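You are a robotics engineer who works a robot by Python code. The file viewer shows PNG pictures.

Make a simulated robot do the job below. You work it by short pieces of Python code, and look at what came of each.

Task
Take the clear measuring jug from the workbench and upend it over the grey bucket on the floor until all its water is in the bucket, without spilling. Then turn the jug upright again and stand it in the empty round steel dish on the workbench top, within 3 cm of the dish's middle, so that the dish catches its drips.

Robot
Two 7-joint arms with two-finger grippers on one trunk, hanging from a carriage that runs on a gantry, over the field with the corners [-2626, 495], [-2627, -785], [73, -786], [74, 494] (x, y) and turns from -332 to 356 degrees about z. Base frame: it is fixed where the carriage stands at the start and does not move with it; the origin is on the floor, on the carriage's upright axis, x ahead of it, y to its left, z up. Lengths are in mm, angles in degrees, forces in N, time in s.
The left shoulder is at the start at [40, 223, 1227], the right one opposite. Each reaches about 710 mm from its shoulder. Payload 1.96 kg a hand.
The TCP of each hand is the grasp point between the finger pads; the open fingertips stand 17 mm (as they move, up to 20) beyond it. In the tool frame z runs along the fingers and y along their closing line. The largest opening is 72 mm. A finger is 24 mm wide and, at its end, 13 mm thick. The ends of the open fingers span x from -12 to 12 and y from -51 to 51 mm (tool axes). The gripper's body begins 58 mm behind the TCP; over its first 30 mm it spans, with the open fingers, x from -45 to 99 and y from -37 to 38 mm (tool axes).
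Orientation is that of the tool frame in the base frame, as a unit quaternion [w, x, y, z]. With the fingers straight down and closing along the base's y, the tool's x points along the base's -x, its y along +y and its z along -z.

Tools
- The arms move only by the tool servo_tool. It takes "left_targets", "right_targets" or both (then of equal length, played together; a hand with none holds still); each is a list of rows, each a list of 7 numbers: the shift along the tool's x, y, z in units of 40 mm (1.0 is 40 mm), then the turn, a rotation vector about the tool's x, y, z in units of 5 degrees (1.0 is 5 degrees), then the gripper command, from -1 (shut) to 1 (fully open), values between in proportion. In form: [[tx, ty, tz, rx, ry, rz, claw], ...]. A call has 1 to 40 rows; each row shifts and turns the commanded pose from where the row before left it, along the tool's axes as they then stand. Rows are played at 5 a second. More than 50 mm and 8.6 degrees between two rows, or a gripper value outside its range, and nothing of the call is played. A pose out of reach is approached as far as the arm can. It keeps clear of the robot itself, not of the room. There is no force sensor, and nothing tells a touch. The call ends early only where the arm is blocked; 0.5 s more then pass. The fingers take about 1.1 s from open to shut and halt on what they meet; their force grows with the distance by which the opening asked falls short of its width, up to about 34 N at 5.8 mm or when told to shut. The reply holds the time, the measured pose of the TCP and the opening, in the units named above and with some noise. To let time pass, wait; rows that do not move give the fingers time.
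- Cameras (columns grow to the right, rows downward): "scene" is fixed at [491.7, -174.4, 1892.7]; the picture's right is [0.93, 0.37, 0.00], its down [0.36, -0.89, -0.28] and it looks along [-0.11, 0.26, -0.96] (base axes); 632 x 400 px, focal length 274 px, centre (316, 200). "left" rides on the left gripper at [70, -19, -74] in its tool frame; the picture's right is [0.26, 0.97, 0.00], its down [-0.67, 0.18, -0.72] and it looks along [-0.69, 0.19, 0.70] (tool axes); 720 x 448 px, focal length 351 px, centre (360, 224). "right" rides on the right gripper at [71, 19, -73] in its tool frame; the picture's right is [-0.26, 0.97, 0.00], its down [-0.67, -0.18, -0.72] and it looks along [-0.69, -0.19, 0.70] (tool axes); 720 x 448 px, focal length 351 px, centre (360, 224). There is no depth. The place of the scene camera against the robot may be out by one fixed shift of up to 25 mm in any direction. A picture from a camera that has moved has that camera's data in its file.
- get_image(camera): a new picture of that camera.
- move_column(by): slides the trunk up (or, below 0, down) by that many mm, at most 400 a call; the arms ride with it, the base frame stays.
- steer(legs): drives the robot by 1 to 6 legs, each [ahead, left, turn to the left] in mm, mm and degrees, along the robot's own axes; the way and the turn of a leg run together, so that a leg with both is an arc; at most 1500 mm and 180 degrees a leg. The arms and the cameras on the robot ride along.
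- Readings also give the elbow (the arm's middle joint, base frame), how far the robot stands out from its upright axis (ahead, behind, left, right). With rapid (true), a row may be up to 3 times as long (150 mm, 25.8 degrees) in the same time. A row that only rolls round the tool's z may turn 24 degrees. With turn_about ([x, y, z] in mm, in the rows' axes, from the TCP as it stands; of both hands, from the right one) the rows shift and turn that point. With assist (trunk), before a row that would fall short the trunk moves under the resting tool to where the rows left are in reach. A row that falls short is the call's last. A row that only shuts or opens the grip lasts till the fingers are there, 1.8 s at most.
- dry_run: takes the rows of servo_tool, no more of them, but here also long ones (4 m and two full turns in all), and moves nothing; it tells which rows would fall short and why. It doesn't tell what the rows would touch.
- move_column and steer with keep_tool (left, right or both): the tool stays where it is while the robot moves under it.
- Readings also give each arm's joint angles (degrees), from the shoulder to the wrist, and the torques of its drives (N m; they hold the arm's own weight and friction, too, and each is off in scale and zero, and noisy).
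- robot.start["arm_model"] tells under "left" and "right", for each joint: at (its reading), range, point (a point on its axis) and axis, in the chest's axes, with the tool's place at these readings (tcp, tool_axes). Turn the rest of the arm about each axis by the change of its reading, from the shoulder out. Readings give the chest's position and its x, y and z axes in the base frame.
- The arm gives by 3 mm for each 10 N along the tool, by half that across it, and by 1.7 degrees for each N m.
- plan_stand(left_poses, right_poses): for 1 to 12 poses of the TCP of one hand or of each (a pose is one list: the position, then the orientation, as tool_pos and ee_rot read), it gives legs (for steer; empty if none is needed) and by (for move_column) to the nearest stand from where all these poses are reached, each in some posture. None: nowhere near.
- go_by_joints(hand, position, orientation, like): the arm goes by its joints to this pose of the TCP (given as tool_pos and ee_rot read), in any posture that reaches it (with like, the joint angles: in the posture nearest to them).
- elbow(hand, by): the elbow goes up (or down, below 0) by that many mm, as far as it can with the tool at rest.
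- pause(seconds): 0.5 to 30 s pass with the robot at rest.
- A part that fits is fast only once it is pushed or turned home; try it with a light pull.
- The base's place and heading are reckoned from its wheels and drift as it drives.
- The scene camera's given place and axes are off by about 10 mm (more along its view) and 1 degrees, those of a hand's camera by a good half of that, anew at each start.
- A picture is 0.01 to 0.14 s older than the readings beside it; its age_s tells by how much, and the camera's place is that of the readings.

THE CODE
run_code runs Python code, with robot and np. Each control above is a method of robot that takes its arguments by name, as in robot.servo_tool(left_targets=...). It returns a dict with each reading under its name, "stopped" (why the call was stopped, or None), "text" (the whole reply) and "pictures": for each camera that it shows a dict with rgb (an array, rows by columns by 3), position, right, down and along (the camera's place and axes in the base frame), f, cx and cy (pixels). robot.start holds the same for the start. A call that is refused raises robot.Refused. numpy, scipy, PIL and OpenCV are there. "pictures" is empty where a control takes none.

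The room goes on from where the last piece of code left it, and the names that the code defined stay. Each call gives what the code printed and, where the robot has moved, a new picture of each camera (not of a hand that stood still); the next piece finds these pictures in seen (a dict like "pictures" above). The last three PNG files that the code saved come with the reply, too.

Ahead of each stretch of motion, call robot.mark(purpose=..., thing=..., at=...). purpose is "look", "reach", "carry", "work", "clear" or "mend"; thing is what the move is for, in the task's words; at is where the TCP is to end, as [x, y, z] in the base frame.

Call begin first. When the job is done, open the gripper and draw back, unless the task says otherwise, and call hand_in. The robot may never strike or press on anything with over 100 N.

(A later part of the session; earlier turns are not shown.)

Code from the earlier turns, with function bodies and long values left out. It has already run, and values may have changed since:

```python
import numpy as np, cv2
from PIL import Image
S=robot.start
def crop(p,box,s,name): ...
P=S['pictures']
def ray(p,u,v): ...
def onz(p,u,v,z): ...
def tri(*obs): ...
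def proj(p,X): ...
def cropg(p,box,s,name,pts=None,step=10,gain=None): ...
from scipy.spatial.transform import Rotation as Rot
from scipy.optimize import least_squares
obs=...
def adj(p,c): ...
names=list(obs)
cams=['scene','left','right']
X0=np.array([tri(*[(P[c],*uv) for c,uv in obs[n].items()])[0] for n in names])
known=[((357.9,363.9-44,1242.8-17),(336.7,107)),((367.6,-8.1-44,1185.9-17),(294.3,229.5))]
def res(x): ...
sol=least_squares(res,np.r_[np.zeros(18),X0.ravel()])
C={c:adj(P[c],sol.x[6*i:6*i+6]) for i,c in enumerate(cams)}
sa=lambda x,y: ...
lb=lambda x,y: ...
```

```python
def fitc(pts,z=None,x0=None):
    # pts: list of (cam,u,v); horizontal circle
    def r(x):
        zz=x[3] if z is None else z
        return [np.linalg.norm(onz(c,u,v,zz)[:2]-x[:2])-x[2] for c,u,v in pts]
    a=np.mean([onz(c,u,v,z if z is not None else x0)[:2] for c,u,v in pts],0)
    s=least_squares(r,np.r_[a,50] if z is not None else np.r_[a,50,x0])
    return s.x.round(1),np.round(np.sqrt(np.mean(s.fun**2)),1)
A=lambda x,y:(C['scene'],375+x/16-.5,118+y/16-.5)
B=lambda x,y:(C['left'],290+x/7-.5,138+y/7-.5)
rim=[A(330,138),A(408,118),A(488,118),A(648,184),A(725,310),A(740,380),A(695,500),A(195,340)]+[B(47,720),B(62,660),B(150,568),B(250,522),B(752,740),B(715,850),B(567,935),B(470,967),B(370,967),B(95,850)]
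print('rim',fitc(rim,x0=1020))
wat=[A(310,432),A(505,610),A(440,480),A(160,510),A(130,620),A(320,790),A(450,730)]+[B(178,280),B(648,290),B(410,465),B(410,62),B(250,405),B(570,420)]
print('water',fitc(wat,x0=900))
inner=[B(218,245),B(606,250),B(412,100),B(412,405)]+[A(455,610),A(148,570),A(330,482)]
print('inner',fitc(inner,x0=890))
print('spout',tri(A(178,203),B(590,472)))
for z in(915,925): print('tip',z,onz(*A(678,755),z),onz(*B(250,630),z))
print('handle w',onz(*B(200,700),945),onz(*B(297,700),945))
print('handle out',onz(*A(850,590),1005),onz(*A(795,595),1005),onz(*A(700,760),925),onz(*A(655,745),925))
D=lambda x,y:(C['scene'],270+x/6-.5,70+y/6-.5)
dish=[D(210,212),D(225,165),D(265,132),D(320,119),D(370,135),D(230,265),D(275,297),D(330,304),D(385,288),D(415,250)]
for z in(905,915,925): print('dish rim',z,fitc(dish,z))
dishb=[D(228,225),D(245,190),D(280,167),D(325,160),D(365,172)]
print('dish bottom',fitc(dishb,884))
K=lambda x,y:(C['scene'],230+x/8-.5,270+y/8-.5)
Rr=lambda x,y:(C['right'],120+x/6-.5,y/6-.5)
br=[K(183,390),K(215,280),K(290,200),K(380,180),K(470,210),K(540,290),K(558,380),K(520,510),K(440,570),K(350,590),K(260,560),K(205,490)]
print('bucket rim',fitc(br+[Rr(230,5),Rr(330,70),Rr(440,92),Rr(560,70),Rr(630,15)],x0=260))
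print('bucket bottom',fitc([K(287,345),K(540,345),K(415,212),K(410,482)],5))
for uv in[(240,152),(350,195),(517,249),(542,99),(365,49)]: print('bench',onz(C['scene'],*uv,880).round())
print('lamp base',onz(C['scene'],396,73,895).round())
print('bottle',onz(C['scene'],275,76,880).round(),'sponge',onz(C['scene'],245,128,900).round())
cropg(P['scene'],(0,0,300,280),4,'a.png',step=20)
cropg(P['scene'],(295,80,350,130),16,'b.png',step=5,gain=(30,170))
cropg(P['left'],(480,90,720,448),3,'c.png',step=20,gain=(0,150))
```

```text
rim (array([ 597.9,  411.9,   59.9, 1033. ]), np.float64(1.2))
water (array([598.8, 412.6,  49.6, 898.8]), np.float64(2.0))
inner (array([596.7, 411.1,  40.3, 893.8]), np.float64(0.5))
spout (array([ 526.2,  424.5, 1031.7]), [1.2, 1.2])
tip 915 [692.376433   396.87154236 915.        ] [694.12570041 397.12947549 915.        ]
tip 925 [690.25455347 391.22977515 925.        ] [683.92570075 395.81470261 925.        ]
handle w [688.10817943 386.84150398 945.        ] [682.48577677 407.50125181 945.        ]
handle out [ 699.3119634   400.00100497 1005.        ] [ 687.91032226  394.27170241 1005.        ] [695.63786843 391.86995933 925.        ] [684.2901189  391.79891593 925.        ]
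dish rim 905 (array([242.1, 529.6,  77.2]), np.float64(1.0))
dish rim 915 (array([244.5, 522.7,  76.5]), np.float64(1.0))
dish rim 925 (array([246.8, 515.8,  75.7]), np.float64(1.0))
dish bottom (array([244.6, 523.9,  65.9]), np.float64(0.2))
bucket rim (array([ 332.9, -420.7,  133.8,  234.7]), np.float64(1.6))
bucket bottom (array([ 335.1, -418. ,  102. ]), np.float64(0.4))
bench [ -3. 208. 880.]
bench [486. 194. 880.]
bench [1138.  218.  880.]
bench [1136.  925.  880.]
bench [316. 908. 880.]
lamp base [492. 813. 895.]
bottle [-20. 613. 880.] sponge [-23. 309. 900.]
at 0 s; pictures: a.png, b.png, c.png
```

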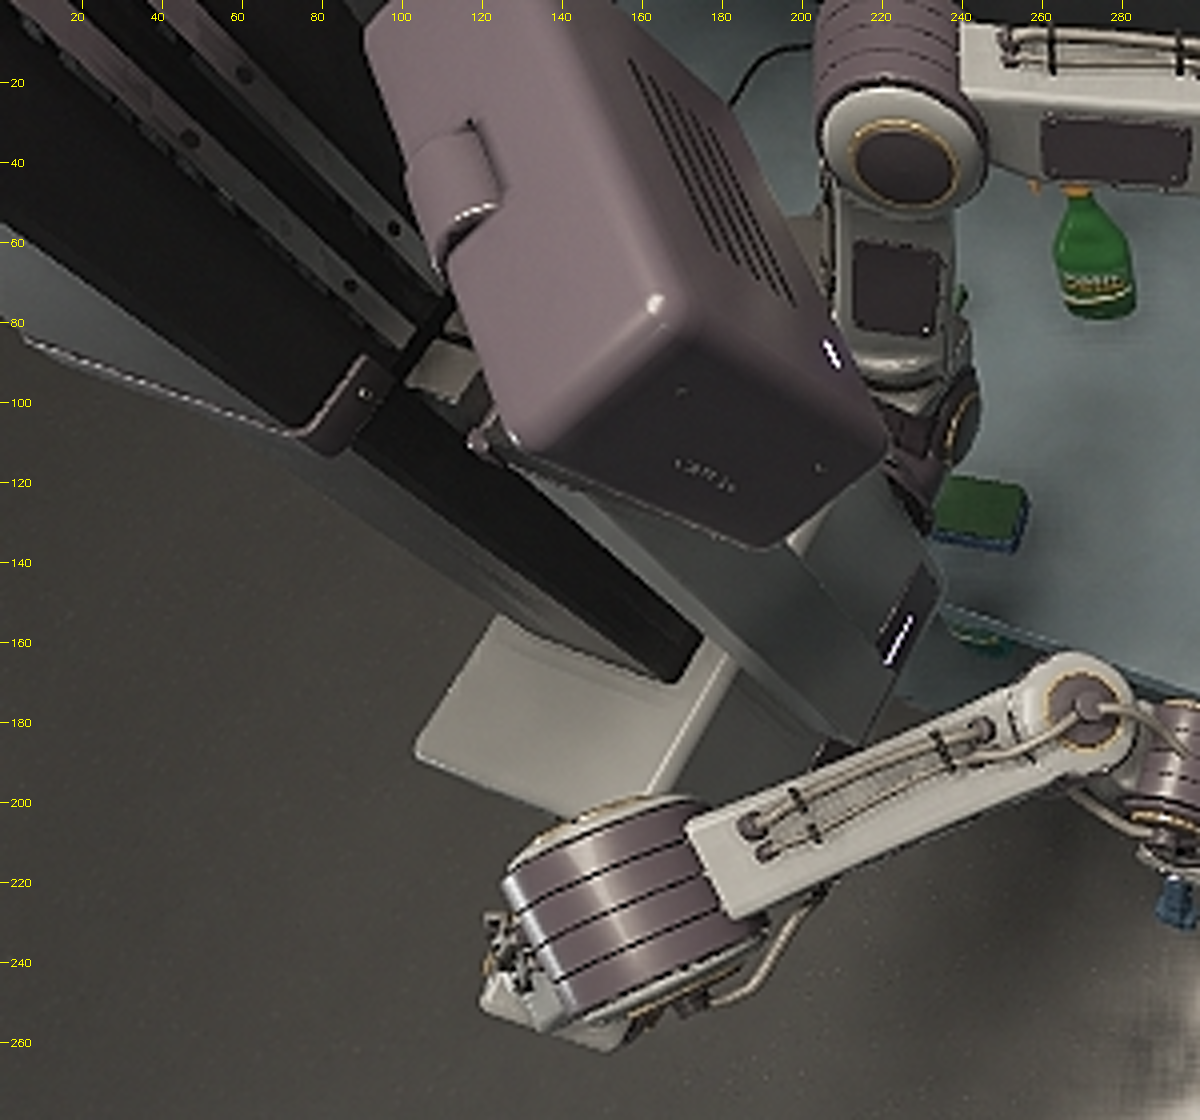

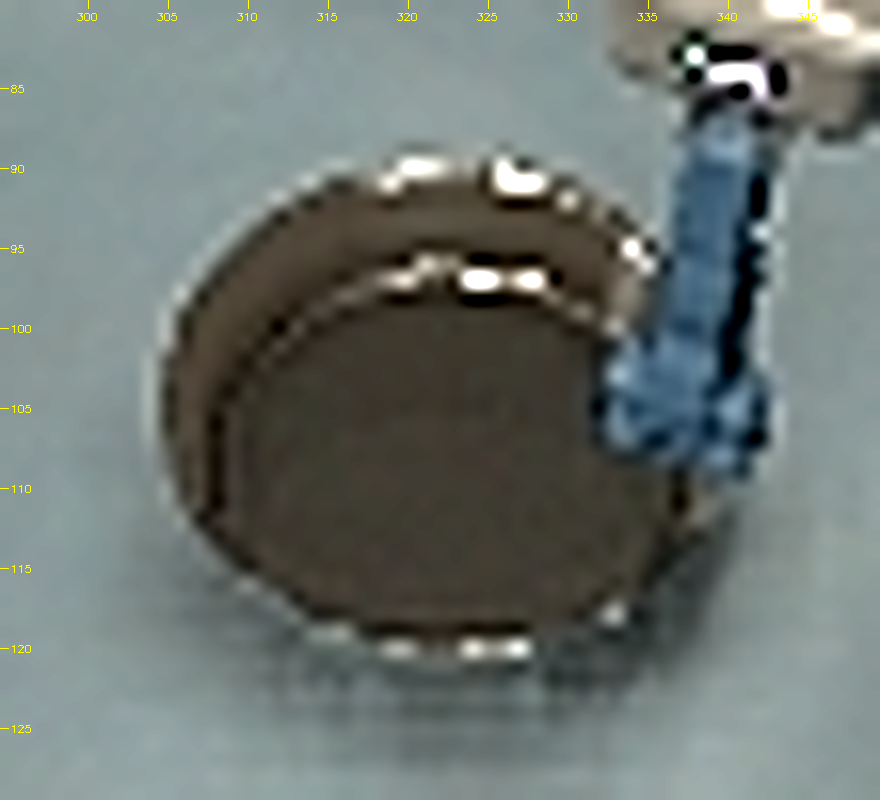

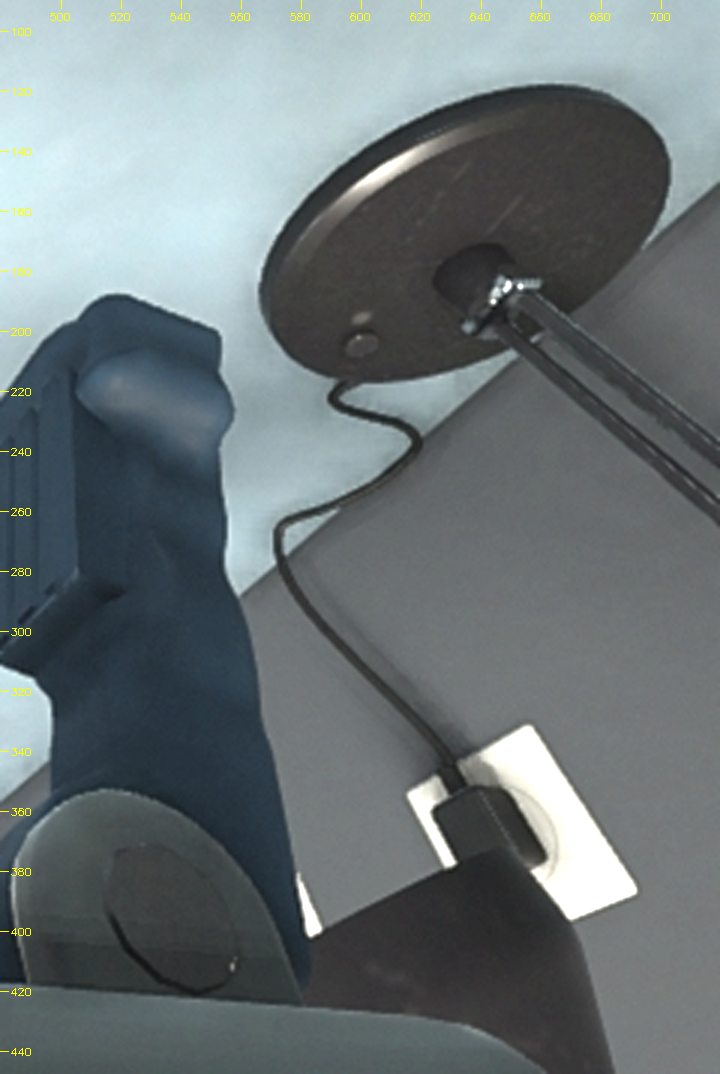

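```python
AM=S['arm_model']
def rv(a,t):
    a=np.asarray(a,float);a=a/np.linalg.norm(a);K=np.array([[0,-a[2],a[1]],[a[2],0,-a[0]],[-a[1],a[0],0]]);t=np.radians(t)
    return np.eye(3)+np.sin(t)*K+(1-np.cos(t))*K@K
def fk(q,h='right',full=False):
    m=AM[h];R=np.eye(3);t=np.zeros(3);pts=[];ax=[]
    for i in range(7):
        p=np.array(m['point'][i]);a=np.array(m['axis'][i]);pts.append(R@p+t);ax.append(R@a)
        Ri=rv(a,q[i]-m['at'][i]); t=t+R@(p-Ri@p); R=R@Ri
    T=R@np.array(m['tcp'])+t; Rt=R@np.array(m['tool_axes']).T
    return (T,Rt,np.array(pts),np.array(ax)) if full else (T,Rt)
LIM=np.array(AM['right']['range'])
def ik(p,R,q0,h='right',it=60,center=0.0):
    q=np.array(q0,float)
    for k in range(it):
        T,Rt,pts,ax=fk(q,h,True)
        e=np.r_[(p-T)/200,Rot.from_matrix(R@Rt.T).as_rotvec()]
        if np.linalg.norm(e)<1e-4 and (center==0 or k>15): break
        J=np.vstack([np.cross(ax,T-pts).T/200,ax.T])
        w=np.ones(7)
        for _ in range(2):
            Jw=J*w; Ji=Jw.T@np.linalg.inv(Jw@Jw.T+1e-4*np.eye(6)); dq=np.degrees(Ji@e)*w
            if center:
                u=(q-LIM.mean(1))/(np.diff(LIM,axis=1)[:,0]/2)
                dq+=(np.eye(7)-Ji@Jw)@(-center*u**5*w)*w
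            bad=((q>=LIM[:,1]-1e-6)&(dq>0))|((q<=LIM[:,0]+1e-6)&(dq<0))
            if not bad.any():break
            w[bad]=0
        s=np.abs(dq).max(); 
        if s>20:dq*=20/s
        q=np.clip(q+dq,LIM[:,0],LIM[:,1])
    T,Rt=fk(q,h)
    return q,np.linalg.norm(p-T)+200*np.linalg.norm(Rot.from_matrix(R@Rt.T).as_rotvec())
def Rz(a):return rv([0,0,1],a)
def toolR(yaw,pitch,camup):
    z=np.array([np.cos(np.radians(yaw))*np.cos(np.radians(pitch)),np.sin(np.radians(yaw))*np.cos(np.radians(pitch)),-np.sin(np.radians(pitch))])
    left=np.array([-np.sin(np.radians(yaw)),np.cos(np.radians(yaw)),0])
    y=-left if camup else left
    return np.c_[np.cross(y,z),y,z]
def inchest(p,R,st):
    Q=Rz(st[2]).T; return Q@(np.array(p,float)-[st[0],st[1],st[3]]),Q@R
def margin(q): return np.minimum(q-LIM[:,0],LIM[:,1]-q).min()
rng=np.random.default_rng(0)
G=np.array([691,396,980.])
print(toolR(0,90,False).round(2))
for camup,pitch in[(True,0),(True,20),(False,20),(False,35)]:
  for st in[(70,0,45,1227),(70,100,45,1227),(70,50,70,1227),(70,50,70,1120),(70,150,60,1227)]:
    p,R=inchest(G,toolR(80,pitch,camup),st); out=[]
    for k in range(8):
        q,e=ik(p,R,rng.uniform(LIM[:,0],LIM[:,1]) if k else [40,40,0,60,0,0,0],center=10)
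        if e<2 and not any(np.abs(q-o).max()<25 for o in out): out.append(q)
    print(camup,pitch,st,[o.round().astype(int).tolist() for o in out])
```

```text
[[-1. -0.  0.]
 [ 0.  1.  0.]
 [-0.  0. -1.]]
True 0 (70, 0, 45, 1227) []
True 0 (70, 100, 45, 1227) []
True 0 (70, 50, 70, 1227) [[39, 59, 106, 53, -37, -20, 88], [52, 57, 76, 46, -52, -11, 104], [62, 51, 40, 36, -64, 7, 125], [66, 10, -52, 52, 40, 80, -90], [73, 10, -52, 59, 9, 85, -119]]
True 0 (70, 50, 70, 1120) [[50, 76, 105, 77, -24, -11, 86], [104, 65, 22, 71, -52, 3, 111]]
True 0 (70, 150, 60, 1227) [[37, 61, 106, 62, -36, -25, 84], [34, 21, -117, 40, 76, 18, -20]]
True 20 (70, 0, 45, 1227) []
True 20 (70, 100, 45, 1227) [[73, 31, 74, 39, -9, -24, 91], [58, -2, -114, 31, 31, 54, -60], [77, 26, 49, 33, -28, -20, 115], [75, -6, -79, 35, -25, 58, -130]]
True 20 (70, 50, 70, 1227) [[70, 69, 72, 68, -17, -10, 93], [46, 11, -102, 56, 59, 57, -30], [92, 61, 28, 65, -36, -3, 113], [65, 0, -80, 68, 13, 78, -91]]
True 20 (70, 50, 70, 1120) [[127, 70, 20, 81, -14, -7, 105], [-66, 103, -137, 82, -3, -8, 96], [65, 79, 106, 81, 12, -7, 84]]
True 20 (70, 150, 60, 1227) [[78, 70, 61, 75, -21, -13, 91], [49, 72, 104, 76, -5, -15, 78], [95, 63, 29, 73, -37, -8, 105]]
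False 20 (70, 0, 45, 1227) []
False 20 (70, 100, 45, 1227) [[76, 22, 33, 25, -38, -16, -49], [78, 6, -54, 19, -41, 39, 22], [67, 31, 97, 40, 8, -24, -109], [74, 30, 66, 38, -15, -23, -82]]
False 20 (70, 50, 70, 1227) [[97, 43, -11, 58, -56, 17, -39], [82, 67, 52, 67, -25, -8, -79], [75, 5, -77, 65, -36, 75, 39], [28, 30, -145, 57, 57, 20, -171], [66, 0, -80, 69, 9, 79, 85]]
False 20 (70, 50, 70, 1120) [[123, 38, -28, 74, -55, 13, -36], [102, 79, 59, 82, 2, -8, -88], [81, 80, 86, 82, 8, -8, -93], [-65, 104, -138, 82, -4, -8, -83], [71, -4, -99, 82, -8, 88, 87], [128, 69, 18, 81, -15, -7, -74]]
False 20 (70, 150, 60, 1227) [[99, 43, -10, 65, -62, 12, -50], [63, 72, 83, 76, -13, -14, -96], [61, -1, -77, 68, 54, 86, 121], [67, -6, -81, 76, 4, 90, 77], [27, 25, -141, 62, 69, 23, -172]]
False 35 (70, 0, 45, 1227) []
False 35 (70, 100, 45, 1227) [[86, 18, 14, 29, -33, -20, -35], [87, 25, 44, 39, -9, -25, -66], [77, 27, 87, 35, 23, -22, -105]]
False 35 (70, 50, 70, 1227) [[107, 39, -16, 63, -43, 3, -34], [73, 5, -95, 61, -50, 68, 43], [104, 61, 30, 69, -10, -10, -70]]
False 35 (70, 50, 70, 1120) [[128, 32, -30, 73, -45, -2, -29], [66, 5, -127, 72, -51, 88, 70], [60, 5, -113, 76, 31, 90, 139], [82, 74, 101, 75, 38, -6, -98], [103, 74, 71, 76, 30, -9, -91]]
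False 35 (70, 150, 60, 1227) [[110, 37, -17, 71, -49, 3, -43], [111, 59, 19, 77, -17, -11, -72]]
at 0 s; pictures: none, as the robot has not moved
```

```python
def leg(cur,goal):
    th=goal[2]-cur[2]; d=Rz(-cur[2]-th/2)@np.array([goal[0]-cur[0],goal[1]-cur[1],0.])
    k=1 if abs(th)<1e-6 else np.radians(th/2)/np.sin(np.radians(th/2))
    return [float(d[0]*k),float(d[1]*k),float(th)]
stA=(60,30,80,1227.6)
for pp in([691,396,980],[670,278,1000],[691,396,1050]):
    p,R=inchest(pp,toolR(80,0,True),stA); q,e=ik(p,R,[60,55,70,50,-40,0,100],center=10); print(q.round(),round(e,1))
L=leg(S['robot x, y, heading'],stA); print(L)
robot.mark(purpose="reach",thing="clear measuring jug",at=[691,396,980])
r=robot.steer(legs=[L]); print(r['text'])
```

```text
[ 42.  65.  79.  44. -58.  -8. 111.] 0.0
[ 42.  85.  61.  72. -76.  -1. 104.] 0.0
[ 63.  81.  68.  68. -48.  -6. 102.] 0.0
[68.91024578337048, -14.863130461142832, 80.0]
time_s: 3.9
left_tool_pos: [-226.7, 453.6, 1243.9]
left_ee_rot: [0.0, -0.633, 0.774, 0.001]
left_gripper_width: 71.9
left_joint angles: [168.7, 3.3, -26.3, 96.9, -6.6, -71.4, -20.1]
left_joint torques: [7.33, -3.99, 0.02, -5.81, 0.08, -0.08, 0.06]
left_elbow: [-162.4, 190.2, 1478.9]
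right_tool_pos: [139.0, 387.7, 1184.3]
right_ee_rot: [0.0, -0.632, 0.775, 0.0]
right_gripper_width: 72.1
right_joint angles: [149.9, -5.8, 49.7, 87.9, 42.1, -60.9, 8.8]
right_joint torques: [10.01, 5.77, 1.97, -5.1, 0.04, -0.06, -0.04]
right_elbow: [263.0, 173.8, 1440.3]
trunk travel left (down, up): [-550.0, 290.0]
robot x, y, heading: [58.6, 30.3, 78.8]
stands out: [413.0, 94.0, 416.0, 281.0]
chest position: [58.5, 30.0, 1226.1]
chest axes: [[0.1995, 0.9799, 0.0001], [-0.9799, 0.1995, 0.0001], [0.0001, -0.0001, 1.0]]
at 4 s; pictures: scene, right, left
```

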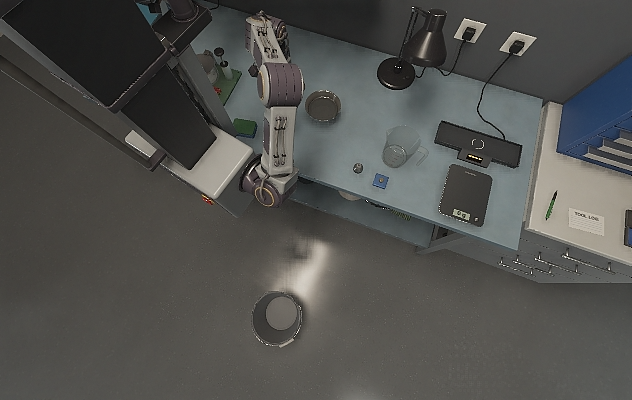

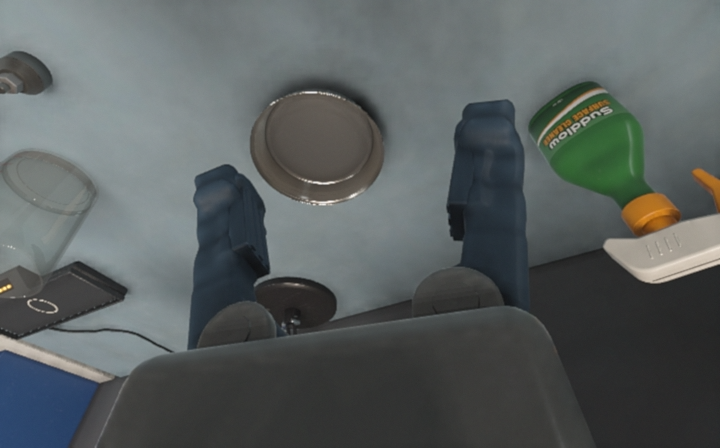

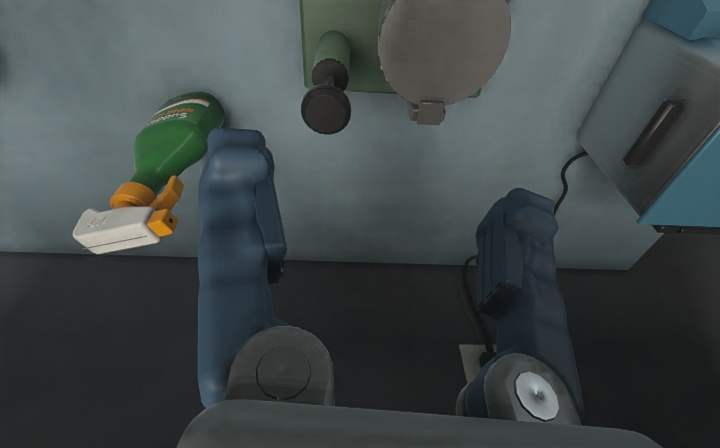

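```python
P1=dict(seen); R1=r
cropg(P1['right'],(240,70,400,220),6,'a.png')
cropg(P1['right'],(0,40,140,345),4,'b.png',gain=(30,180))
cropg(P1['scene'],(295,80,350,130),16,'c.png',step=5,gain=(30,170))
def pose(r,h='right'):
    q=r[h+'_ee_rot']; return np.array(r[h+'_tool_pos'],float),Rot.from_quat([q[1],q[2],q[3],q[0]]).as_matrix()
def quat(R):
    q=Rot.from_matrix(R).as_quat(); return [float(q[3]),float(q[0]),float(q[1]),float(q[2])]
def rows_from(p0,R0,poses,claws):
    rows=[];p,R=np.array(p0,float),R0
    for (p1,R1_),c in zip(poses,np.broadcast_to(claws,len(poses))):
        rows.append([*map(float,R.T@(np.array(p1)-p)/40),*map(float,np.degrees(Rot.from_matrix(R.T@R1_).as_rotvec())/5),float(c)])
        p,R=np.array(p1,float),R1_
    return rows
def rowmax(rows):
    a=np.array(rows); return (np.linalg.norm(a[:,:3],axis=1).max()*40).round(1),(np.linalg.norm(a[:,3:6],axis=1).max()*5).round(1)
def stand(r): return (*r['robot x, y, heading'],r['chest position'][2])
def sim(poses,r,center=3,q=None,st=None,every=2):
    q=np.array(r['right_joint angles']) if q is None else q
    st=st or stand(r)
    for i,(p,R) in enumerate(poses):
        pc,Rc=inchest(p,R,st); q,e=ik(pc,Rc,q,center=center,it=18)
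        if i%every==0 or i==len(poses)-1:
            el=Rz(st[2])@fk(q,full=True)[2][3]+[st[0],st[1],st[3]]
            print(i,np.round(p),q.round(),round(e,1),'elbow',el.round())
    return q
p0,R0=pose(R1)
Rg=toolR(80,0,True)
print(np.degrees(Rot.from_matrix(R0.T@Rg).as_rotvec()))
```

```text
[-126.4697068     1.77327527  126.4697068 ]
at 4 s; pictures: a.png, b.png, c.png
```

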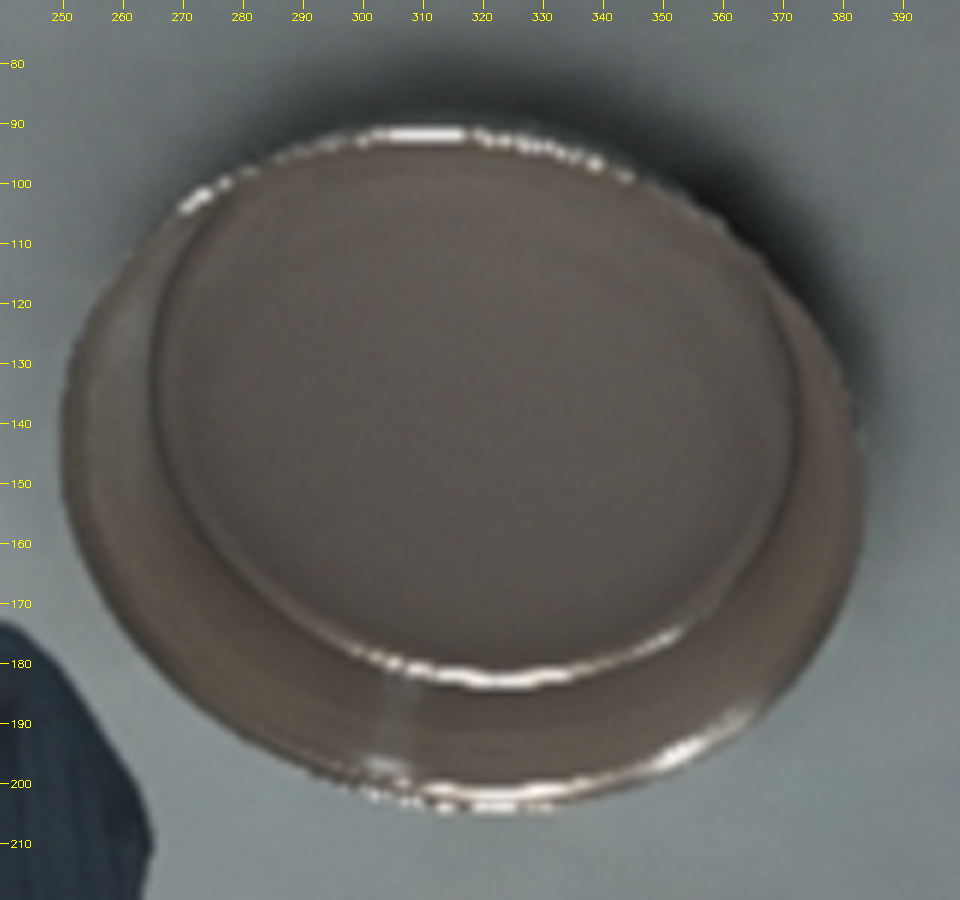

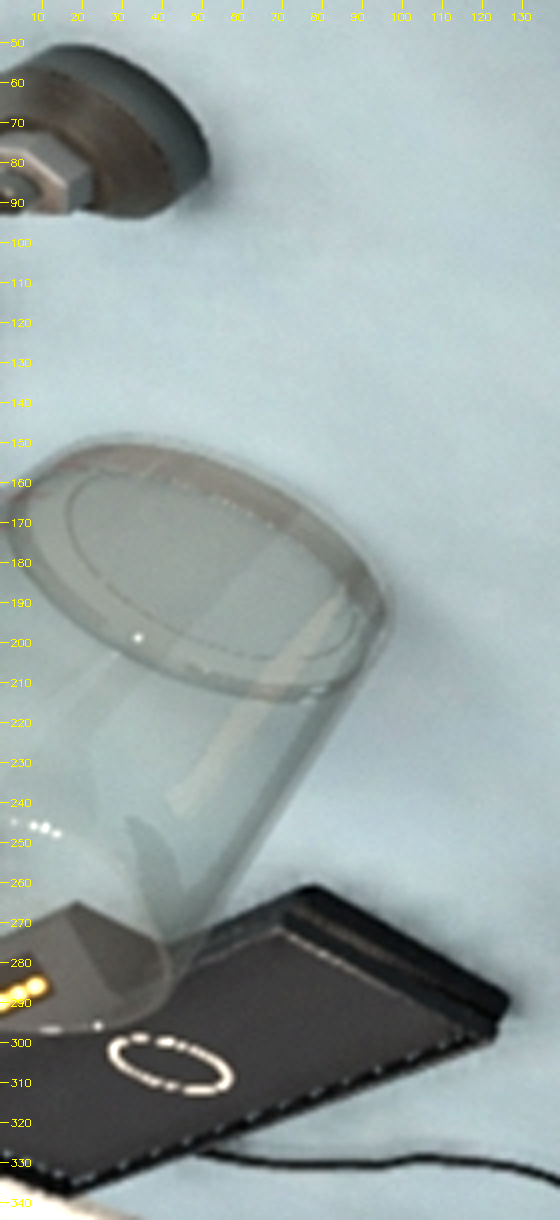

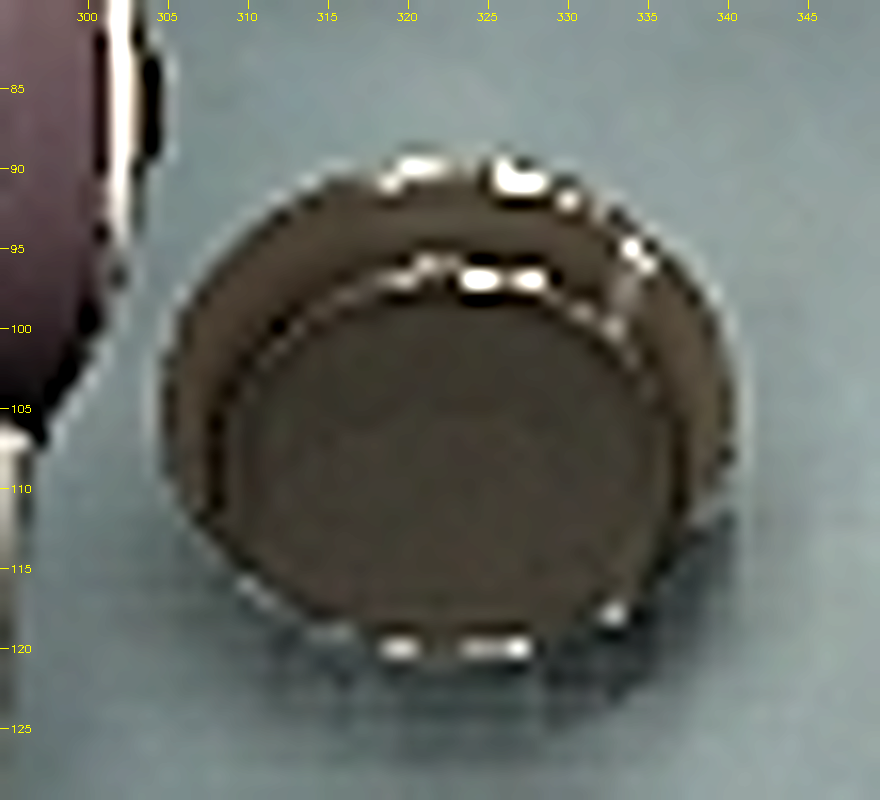

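```python
_,Rr0=pose(S,'right'); cr=sol.x[12:18]; cr_t=np.r_[Rr0.T@cr[:3],Rr0.T@cr[3:]]
def rcam(p,r):
    _,R=pose(r); return adj(p,np.r_[R@cr_t[:3],R@cr_t[3:]])
c1=rcam(P1['right'],R1)
E=lambda x,y:(c1,240+x/6-.5,70+y/6-.5)
F=lambda x,y:(C['scene'],295+x/16-.5,80+y/16-.5)
rimR=[E(60,440),E(95,300),E(190,198),E(420,128),E(600,160),E(765,265),E(865,490),E(835,620),E(700,752),E(500,810),E(310,775),E(150,665)]
rimS=[F(158,405),F(215,255),F(320,182),F(430,162),F(570,195),F(690,295),F(738,420),F(615,615),F(515,652),F(400,652),F(250,590)]
print('rim both',fitc(rimR+rimS,x0=915),'R only',fitc(rimR,915),'S only',fitc(rimS,915))
botR=[E(153,380),E(190,235),E(190,520),E(330,635),E(500,682),E(670,635),E(795,430),E(775,310)]
botS=[F(215,460),F(280,325),F(430,268),F(590,310),F(680,470)]
print('bot both',fitc(botR+botS,x0=885),'R only',fitc(botR,885),fitc(botS,885))
print('ring',proj(c1,[904.5,588,899.8]),(170/4-.5,40+1064/4-.5))
H=lambda x,y:(c1,x/4-.5,40+y/4-.5)
print('jug inner',fitc([H(67,515),H(110,472),H(280,525),H(357,620),H(290,660),H(150,610)],893.8))
def ease(n,a=0.25):
    t=(np.arange(n)+.5)/n; v=np.minimum(1,np.minimum(t,1-t)/a)**.8+.05; s=np.cumsum(v); return s/s[-1]
def bez(pts,s):
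    pts=[np.array(p,float) for p in pts]
    while len(pts)>1: pts=[a*(1-s)+b*s for a,b in zip(pts[:-1],pts[1:])]
    return pts[0]
def slerp(Ra,Rb,s): return Ra@Rot.from_rotvec(Rot.from_matrix(Ra.T@Rb).as_rotvec()*s).as_matrix()
PRE=G-Rg[:,2]*95+[0,0,8]
ss=ease(27,.18)
poses=[(bez([p0,[400,330,1190],[640,200,1030],PRE],s),slerp(R0,Rg,s)) for s in ss]
claws=1+(-0.05-1)*np.clip(ss*1.3,0,1)
rows=rows_from(p0,R0,poses,claws); print(rowmax(rows))
sim(poses,R1)
d=robot.dry_run(right_targets=rows); print(d['text'])
```

```text
rim both (array([247.5, 509.5,  75.2, 930.6]), np.float64(1.4)) R only (array([254.2, 517. ,  78.1]), np.float64(0.5)) S only (array([244.1, 521.6,  76.9]), np.float64(1.2))
bot both (array([248.2, 510.8,  63.7, 900.3]), np.float64(1.8)) R only (array([253.9, 516.7,  66.2]), np.float64(0.7)) (array([244.3, 525.3,  63.6]), np.float64(0.2))
ring [ 46.22840936 306.24089791] (42.0, 305.5)
jug inner (array([596.1, 408.4,  39.2]), np.float64(1.6))
(np.float64(34.5), np.float64(7.8))
0 [ 146.  386. 1184.] [149.  -3.  52.  90.  46. -59.   8.] 0.0 elbow [ 281.  178. 1440.]
2 [ 181.  378. 1184.] [147.  11.  56.  98.  51. -52.   9.] 0.0 elbow [ 340.  174. 1435.]
4 [ 238.  362. 1179.] [145.  31.  58. 110.  54. -44.  13.] 0.0 elbow [ 427.  148. 1410.]
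6 [ 303.  343. 1168.] [144.  54.  58. 118.  58. -38.  12.] 0.0 elbow [ 501.   98. 1356.]
8 [ 366.  324. 1152.] [142.  76.  60. 120.  64. -35.   7.] 0.0 elbow [ 540.   41. 1285.]
10 [ 424.  305. 1132.] [134.  93.  68. 116.  68. -35.   1.] 0.0 elbow [ 544.  -10. 1225.]
12 [ 479.  289. 1110.] [122. 104.  73. 109.  63. -39.  -2.] 0.0 elbow [ 533.  -52. 1199.]
14 [ 528.  276. 1086.] [115. 111.  70. 101.  51. -45.   1.] 0.0 elbow [ 522.  -78. 1189.]
16 [ 572.  267. 1063.] [117. 114.  60.  93.  38. -50.   9.] 0.0 elbow [ 514.  -90. 1176.]
18 [ 609.  264. 1040.] [125. 117.  48.  86.  25. -51.  21.] 0.0 elbow [ 507.  -92. 1153.]
20 [ 639.  269. 1019.] [135. 121.  38.  81.  16. -48.  33.] 0.0 elbow [ 498.  -88. 1125.]
22 [ 661.  281. 1002.] [142. 125.  30.  79.   6. -41.  45.] 0.0 elbow [ 489.  -81. 1102.]
24 [671. 295. 992.] [146. 126.  22.  80.  -4. -33.  55.] 0.0 elbow [ 487.  -73. 1093.]
26 [675. 302. 988.] [147. 124.  16.  80. -12. -28.  63.] 0.0 elbow [ 491.  -68. 1095.]
every row is in reach
at 4 s; pictures: scene
```

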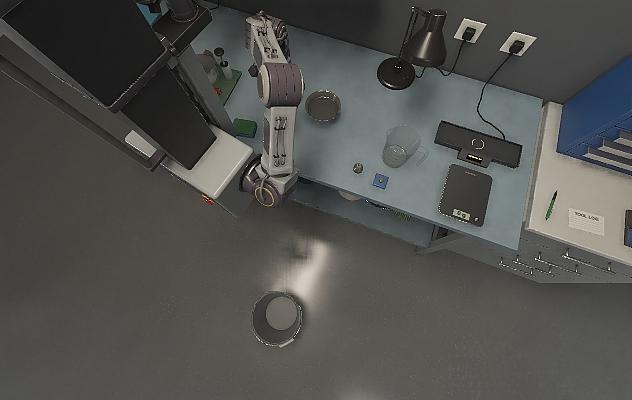

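```python
robot.mark(purpose="reach",thing="clear measuring jug",at=[691,396,980])
r=robot.servo_tool(right_targets=rows); print(r['text']); R2=r
```

```text
time_s: 10.0
left_tool_pos: [-226.7, 453.5, 1243.8]
left_ee_rot: [0.0, -0.633, 0.774, 0.001]
left_gripper_width: 71.9
left_joint angles: [168.7, 3.3, -26.2, 96.9, -6.4, -71.3, -20.3]
left_joint torques: [7.78, -3.4, -0.07, -5.82, 0.07, -0.05, 0.07]
left_elbow: [-162.4, 190.2, 1478.9]
right_tool_pos: [674.7, 304.4, 988.0]
right_ee_rot: [-0.457, 0.54, 0.455, 0.542]
right_gripper_width: 33.7
right_joint angles: [161.7, 139.2, 36.0, 77.1, 27.2, -26.6, 36.0]
right_joint torques: [4.47, -10.53, 4.85, 4.32, -1.17, -0.8, -0.05]
right_elbow: [455.5, -47.0, 1038.9]
right joints allow a turn about the tool's z of: [140.0, -260.0]
trunk travel left (down, up): [-550.0, 290.0]
robot x, y, heading: [58.6, 30.3, 78.8]
stands out: [414.0, 94.0, 416.0, 604.0]
chest position: [58.6, 29.9, 1226.4]
chest axes: [[0.1992, 0.98, 0.0], [-0.98, 0.1992, 0.0], [0.0, 0.0, 1.0]]
at 10 s; pictures: scene, right
```

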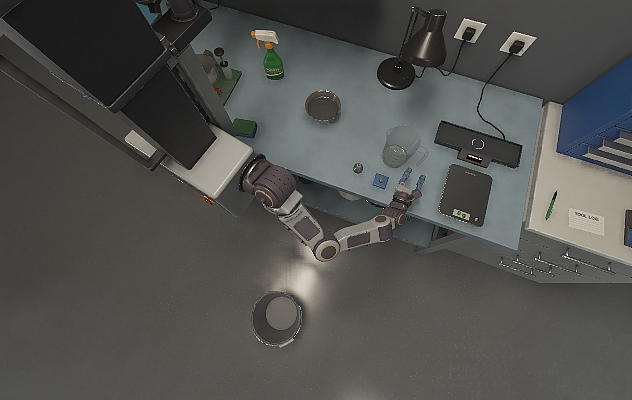

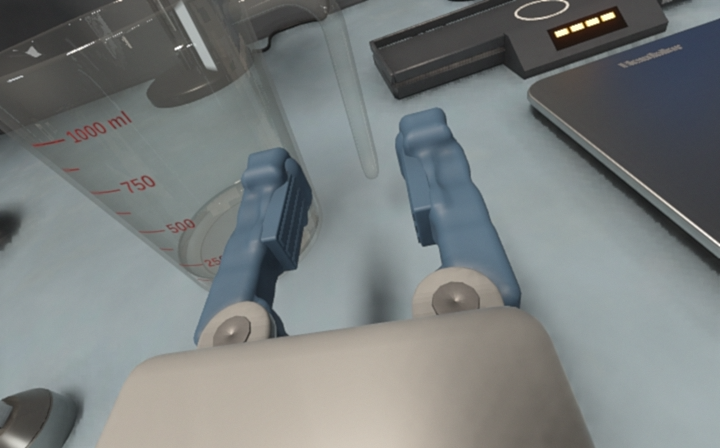

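```python
P2=dict(seen); c2=rcam(P2['right'],R2); p2,Rr2=pose(R2)
hd=np.array([np.cos(np.radians(-10)),np.sin(np.radians(-10)),0]); fw=Rg[:,2]
pts=[[691,396,z] for z in range(915,1030,15)]
circ=lambda c,r_,z,n=40:[[c[0]+r_*np.cos(t),c[1]+r_*np.sin(t),z] for t in np.linspace(0,2*np.pi,n)]
tips=[p2+Rr2@np.array([x,y,17]) for x in(-12,12) for y in(-17,17,-30,30)]
cropg(c2,(160,0,460,300),4,'a.png',pts=proj(c2,pts+circ((597,411),40.3,893.8)+tips),step=20)
cropg(C['scene']|{'rgb':P2['scene']['rgb']},(370,118,440,215),11,'b.png',pts=proj(C['scene'],tips),step=5)
print('pins',proj(c2,[904.1,519.3,903.4]),'logo',proj(c2,[902.2,444.1,902.5]),'ring',proj(c2,[904.5,588,899.8]))
cropg(c2,(500,0,720,110),5,'c.png')
```

```text
pins [589.09163577  39.53357416] logo [653.10289958  73.02975567] ring [545.61480981  22.8559316 ]
at 10 s; pictures: a.png, b.png, c.png
```

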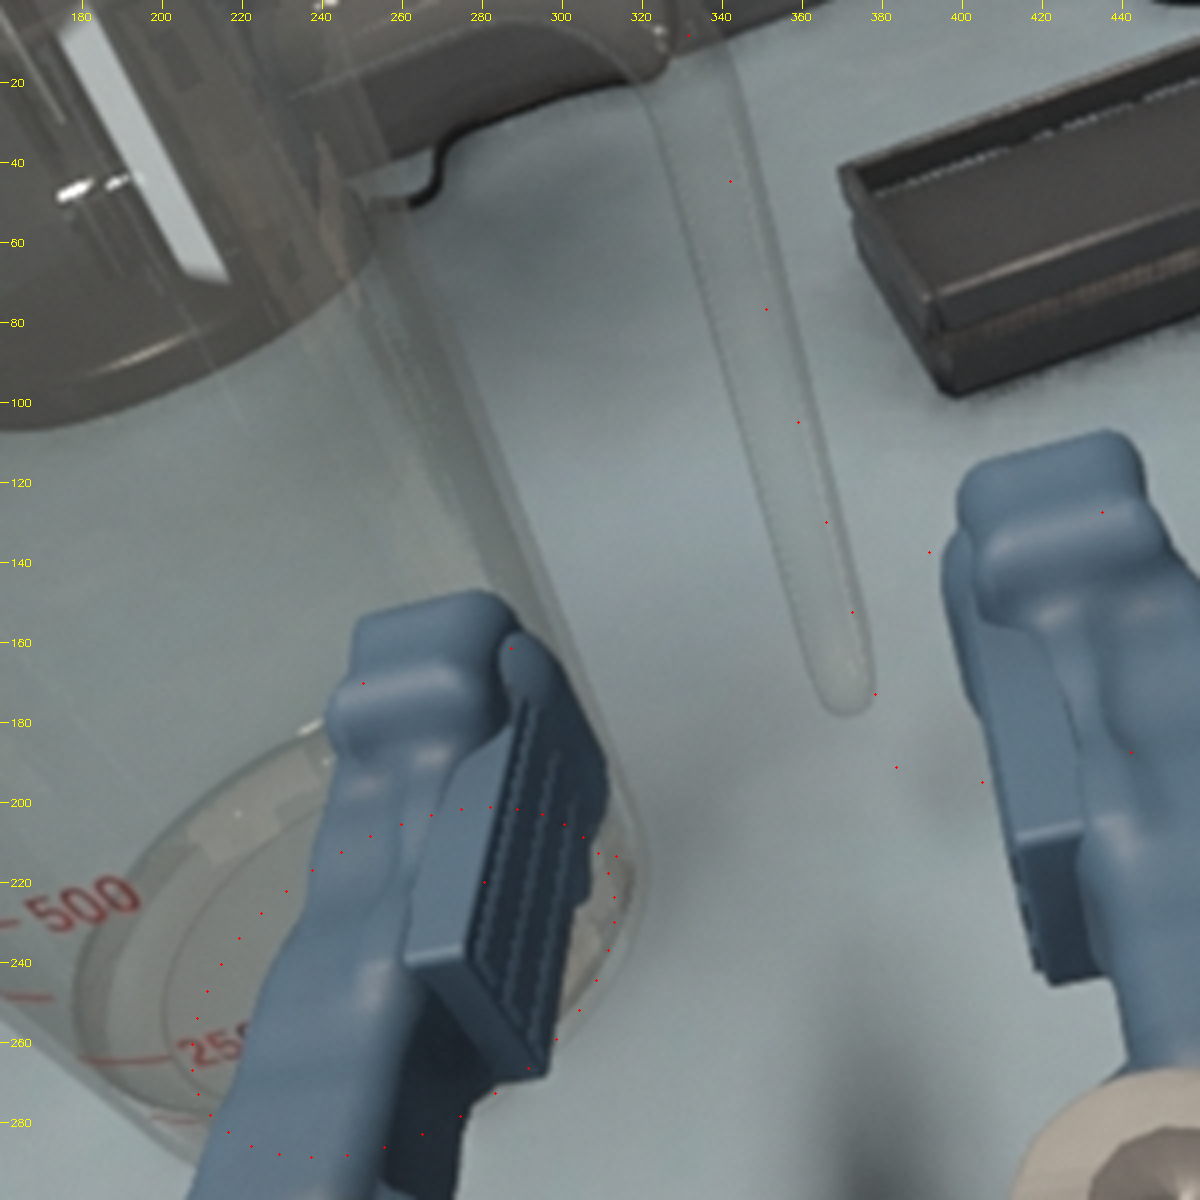

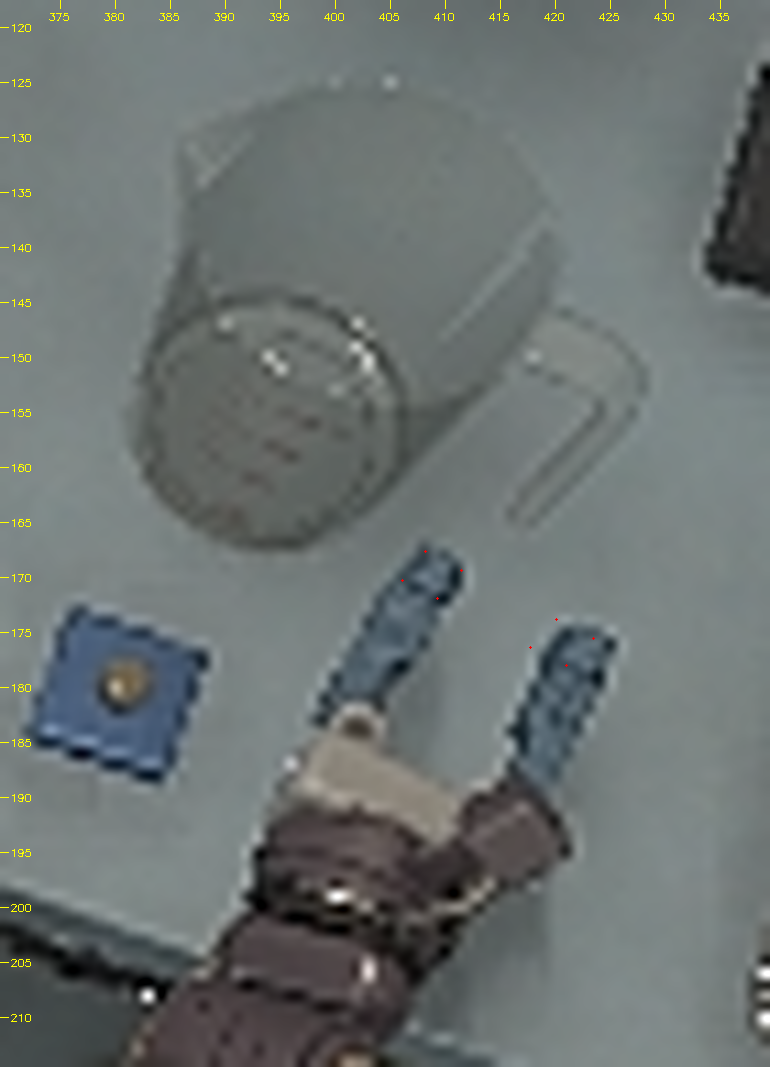

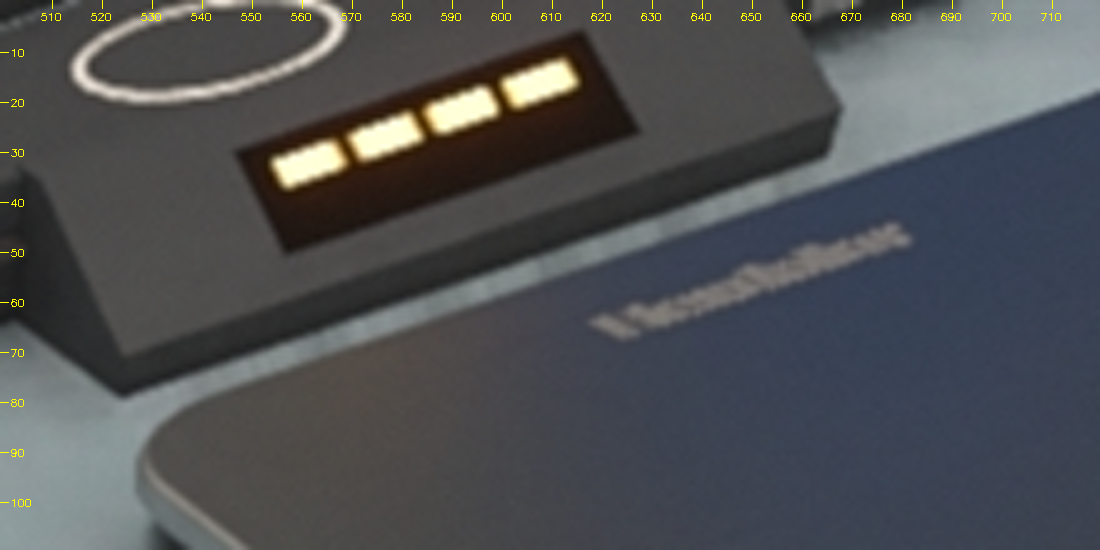

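```python
views={'scene':(P['scene'],None,'scene',0),'left':(P['left'],pose(S,'left'),'left',0),'right':(P['right'],pose(S),'right',0),
 'r1':(P1['right'],pose(R1),'right',1),'l1':(P1['left'],pose(R1,'left'),'left',1),'r2':(P2['right'],pose(R2),'right',1)}
obs2={k:dict(v) for k,v in obs.items() if k not in('lampbase',)}
obs2['ring'].update(r1=(42,305.5),r2=(541,9.3))
obs2['pins'].update(r2=(584.6,24.3)); obs2['logo'].update(r2=(649.5,55.5))
obs2['docknear'].update(r1=(123.5,298.5),r2=(369,40.5))
obs2['dockfar'].update(r1=(16.5,338))
obs2['rampA']={'left':(362,277.5),'r1':(18.7,264.8),'r2':(524,70.8),'scene':(456.5,157.3)}
obs2['rampB']={'left':(347.7,309),'r2':(667.3,21),'scene':(486.5,167)}
obs2['htip']={'scene':(417.2,164.1),'left':(325.3,230.5),'r2':(371,171.5)}
def px(L,view): return [(view,u,v) for _,u,v in L]
A0=lambda x,y:('scene',375+x/16-.5,118+y/16-.5)
def byview(L): return [('scene' if c is C['scene'] else 'left' if c is C['left'] else 'right' if c is C['right'] else 'r1',u,v) for c,u,v in L]
r2a=lambda x,y:('r2',160+x/4-.5,y/4-.5)
circs={'rim':(byview(rim),(598,412,60,1033)),
 'inner':(byview(inner)+byview([H(67,515),H(110,472),H(280,525),H(357,620),H(290,660),H(150,610)])+[r2a(163,1000),r2a(200,900),r2a(300,815),r2a(185,1080)],(597,411,40,893)),
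 'dishrim':(byview(rimR+rimS),(247,520,77,915)),'dishbot':(byview(botR+botS),(247,520,65,885)),
 'brim':(byview(br+[Rr(230,5),Rr(330,70),Rr(440,92),Rr(560,70),Rr(630,15)]),(333,-420,134,235))}
known2=[(np.array(a),b,0,2.5) for a,b in known]+[(p2+Rr2@np.array([9,-23.5,15]),(409.6,168.3),1,1.0),(p2+Rr2@np.array([9,23.5,15]),(423,175.4),1,1.0)]
def mk(x,name):
    p,ps,cam,stn=views[name]
    c=x[6*cams.index(cam):][:6]
    if ps is not None: c=np.r_[ps[1]@c[:3],ps[1]@c[3:]]
    q=adj(p,c)
    if stn:
        d=x[18+3*(stn-1):][:3]; Q=Rz(d[2]); b=np.array([58.6,30.3,0])
        q['position']=Q@(q['position']-b)+b+[d[0],d[1],0]
        for k in('right','down','along'): q[k]=Q@q[k]
    return q
def drift(x,X,stn):
    if not stn: return X
    d=x[18+3*(stn-1):][:3]; b=np.array([58.6,30.3,0]); return Rz(d[2])@(X-b)+b+[d[0],d[1],0]
def bundle(nst=1):
    names=list(obs2); n0=18+3*nst
    z=np.zeros(n0); X0=np.array([tri(*[(mk(z,c),*uv) for c,uv in obs2[n].items()])[0] for n in names]); K0=np.array([v[1] for v in circs.values()],float)
    def res(x):
        V={n:mk(x,n) for n in views}; X=x[n0:n0+X0.size].reshape(-1,3); Kc=x[n0+X0.size:].reshape(-1,4); r=[]
        for n,Xi in zip(names,X):
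            w=.3 if n=='pen' else .5 if n=='htip' else 1
            for c,uv in obs2[n].items(): r+=list(w*(proj(V[c],Xi)-uv)/(0.6 if c=='scene' else 1.0))
        for (L,_),k in zip(circs.values(),Kc):
            for c,u,v in L:
                q=onz(V[c],u,v,k[3]); r.append((np.linalg.norm(q[:2]-k[:2])-k[2])/(np.linalg.norm(q-V[c]['position'])/V[c]['f']*1.2))
        for Xk,uv,stn,sg in known2: r+=list((proj(V['scene'],drift(x,Xk,stn))-uv)/sg)
        r+=list(x[0:3]/16)+list(x[3:6]/0.7)
        for i in(1,2): r+=list(x[6*i:6*i+3]/3.5)+list(x[6*i+3:6*i+6]/0.4)
        for i in range(nst): r+=list(x[18+3*i:21+3*i]/[3,3,.6])
        return np.array(r)
    s=least_squares(res,np.r_[z,X0.ravel(),K0.ravel()],loss='soft_l1')
    print('cost',round(s.cost,1)); print(s.x[:18].reshape(3,6).round(2),s.x[18:n0].round(2))
    Xs=dict(zip(names,s.x[n0:n0+X0.size].reshape(-1,3))); Ks=dict(zip(circs,s.x[n0+X0.size:].reshape(-1,4)))
    for n,v in {**Xs,**Ks}.items(): print(n,v.round(1))
    print('big res',[(i,round(v,1)) for i,v in enumerate(s.fun) if abs(v)>2])
    return s.x,Xs,Ks
np.set_printoptions(suppress=True)
xb,Xs,Ks=bundle()
V={n:mk(xb,n) for n in views}
```

```text
cost 23.5
[[ -7.58   9.36  18.21   0.45   0.47  -0.99]
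 [  0.5   -4.37   2.04   0.07   0.09   0.44]
 [  2.49   2.95 -11.94  -0.35  -0.65  -0.12]] [1.12 0.14 0.01]
ring [894.  574.4 916.8]
pins [894.5 508.4 919.1]
logo [892.9 434.7 918.3]
btn [948.5 259.5 921.1]
disp [894.7 259.7 917. ]
knob [575.2 284.3 919.3]
b1 [551.8 310.5 904. ]
b2 [601.7 310.1 906.9]
b3 [601.1 260.2 905.8]
bolt [476.8 304.6 939.7]
dockfar [1057.   623.3  926. ]
docknear [729.6 622.9 925.1]
bh1 [ 408.1 -534.9  279.1]
bh2 [ 464.4 -476.9  270.2]
pen [1212.5  423.9  906.9]
rampA [835.  491.8 904.8]
rampB [952.1 489.6 908.1]
htip [686.8 389.9 932.4]
rim [ 595.8  406.6   59.5 1041.7]
inner [595.  405.6  39.7 905.4]
dishrim [249.4 507.7  74.9 939.5]
dishbot [249.5 507.9  63.4 910.4]
brim [ 331.1 -411.6  130.4  273.3]
big res [(83, np.float64(2.2)), (210, np.float64(-3.4))]
at 10 s; pictures: none, as the robot has not moved
```

```python
def undrift(X,x=None,stn=1):
    x=xb if x is None else x
    d=x[18+3*(stn-1):][:3]; b=np.array([58.6,30.3,0]); return Rz(-d[2])@(np.array(X)-b-[d[0],d[1],0])+b
def onplane(p,u,v,X,n):
    o,d=ray(p,u,v); return o+d*((np.array(X)-o)@n)/(d@n)
def totool(X): return Rr2.T@(undrift(X)-p2)
jc=Ks['rim'][:2]; ht=Xs['htip']
print('handle dir',np.degrees(np.arctan2(*(ht[:2]-jc)[::-1])),'r',np.linalg.norm(ht[:2]-jc))
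print('spout',tri((V['scene'],385.6,130.2),(V['left'],373.8,204.9)))
for (x,y) in[(655,120),(745,100),(705,300),(788,290),(760,490),(832,480),(812,680),(875,665),(430,230),(545,540),(640,820)]:
    _,u,v=r2a(x,y); print((x,y),totool(onplane(V['r2'],u,v,ht,fw)).round(1))
print('jug axis in tool',totool([*jc,Ks['rim'][3]]).round(1))
# finger symmetry
for a,b in[((276,237),(413.5,209)),((295.5,267),(418.5,242)),((231,330),(456,298)),((266,150),(422,112))]:
    oa,da=ray(V['r2'],*a);ob,db=ray(V['r2'],*b)
    o=totool(oa);da=Rr2.T@da;db=Rr2.T@db
    f=lambda t:np.r_[(da*t[0]-db*t[1])[[0,2]],(db*t[1]-da*t[0])[1]-t[2]]
    for w in(33.7,47):
        s=least_squares(lambda t:f([t[0],t[1],w]),[80,80]); print(a,w,(o+da*s.x[0]).round(1),(o+db*s.x[1]).round(1))
```

```text
handle dir -10.392158007749924 r 92.49347964898679
spout (array([ 524.9,  419. , 1040.5]), [0.7, 0.7])
(655, 120) [25.4 -5.7 86.1]
(745, 100) [24.8  4.6 86. ]
(705, 300) [ 5.  -6.4 86. ]
(788, 290) [ 3.5  3.6 85.9]
(760, 490) [-21.2  -7.1  85.9]
(832, 480) [-22.3   2.6  85.8]
(812, 680) [-53.7  -8.4  85.7]
(875, 665) [-53.4   1.4  85.7]
(430, 230) [ 21.1 -34.9  86.2]
(545, 540) [-20.9 -37.9  86. ]
(640, 820) [-74.1 -43.1  85.8]
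jug axis in tool [ 53.4 -96.1  87.2]
(276, 237) 33.7 [ 16.1 -13.3 -27.1] [ 16.4  20.4 -26.9]
(276, 237) 47 [ -6.2 -27.5  -4.7] [-5.8 19.5 -4.3]
(295.5, 267) 33.7 [  2.7 -13.9 -26.4] [  3.3  19.8 -25.7]
(295.5, 267) 47 [-24.9 -28.2  -3.7] [-24.   18.7  -2.7]
(231, 330) 33.7 [ 29.6  -9.2 -58.6] [ 29.6  24.5 -58.6]
(231, 330) 47 [ 12.6 -21.7 -48.5] [ 12.6  25.3 -48.6]
(266, 150) 33.7 [ 35.6  -7.9 -20. ] [ 35.6  25.8 -19.9]
(266, 150) 47 [ 20.9 -19.9   5.3] [21.  27.1  5.3]
at 10 s; pictures: none, as the robot has not moved
```

```python
GR=p2+Rr2@np.array([-3,-4,89.])
ss=ease(8,.35)
poses=[(p2+Rr2@np.array([-3*min(1,s*2),-4*min(1,s*2.5),89*s]),Rr2) for s in ss]
rows=rows_from(p2,Rr2,poses,27/36-1); print(rowmax(rows),GR)
print(robot.dry_run(right_targets=rows)['text'])
robot.mark(purpose="reach",thing="clear measuring jug",at=[float(v) for v in GR])
r=robot.servo_tool(right_targets=rows); print(r['text']); R3=r
```

```text
(np.float64(15.8), np.float64(0.0)) [685.82470561 392.80389997 985.35587543]
right hand would fall short: row 5, 6, 7, 8 (row 5: joint 1 at its end (1 is at the shoulder); short by 6.0 mm and 0.0 degrees; another posture of the arm reaches the last pose; with assist the robot looks for a place from which the rows are in reach)
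time_s: 11.7
left_tool_pos: [-226.7, 453.5, 1243.8]
left_ee_rot: [0.0, -0.633, 0.774, 0.001]
left_gripper_width: 71.9
left_joint angles: [168.7, 3.3, -26.2, 96.9, -6.4, -71.3, -20.3]
left_joint torques: [7.74, -3.24, 0.13, -5.73, 0.08, -0.06, 0.07]
left_elbow: [-162.4, 190.2, 1478.9]
right_tool_pos: [681.0, 357.9, 984.6]
right_ee_rot: [-0.456, 0.54, 0.455, 0.541]
right_gripper_width: 26.6
right_joint angles: [169.7, 125.4, 5.2, 69.8, -2.7, -27.7, 55.9]
right_joint torques: [6.08, -12.3, 5.87, 2.74, -1.57, -0.53, 0.03]
right_elbow: [495.3, -17.7, 1076.5]
right hand out of reach, approached as far as the arm can: row 5 (row 5: joint 1 at its end (1 is at the shoulder); short by 5.0 mm and 0.0 degrees)
right joints allow a turn about the tool's z of: [110.0, -230.0]
trunk travel left (down, up): [-550.0, 290.0]
robot x, y, heading: [58.5, 30.3, 78.8]
stands out: [468.0, 94.0, 416.0, 598.0]
chest position: [58.7, 30.0, 1226.4]
chest axes: [[0.1992, 0.98, 0.0], [-0.98, 0.1992, 0.0], [0.0, 0.0, 1.0]]
at 12 s; pictures: scene, right
```

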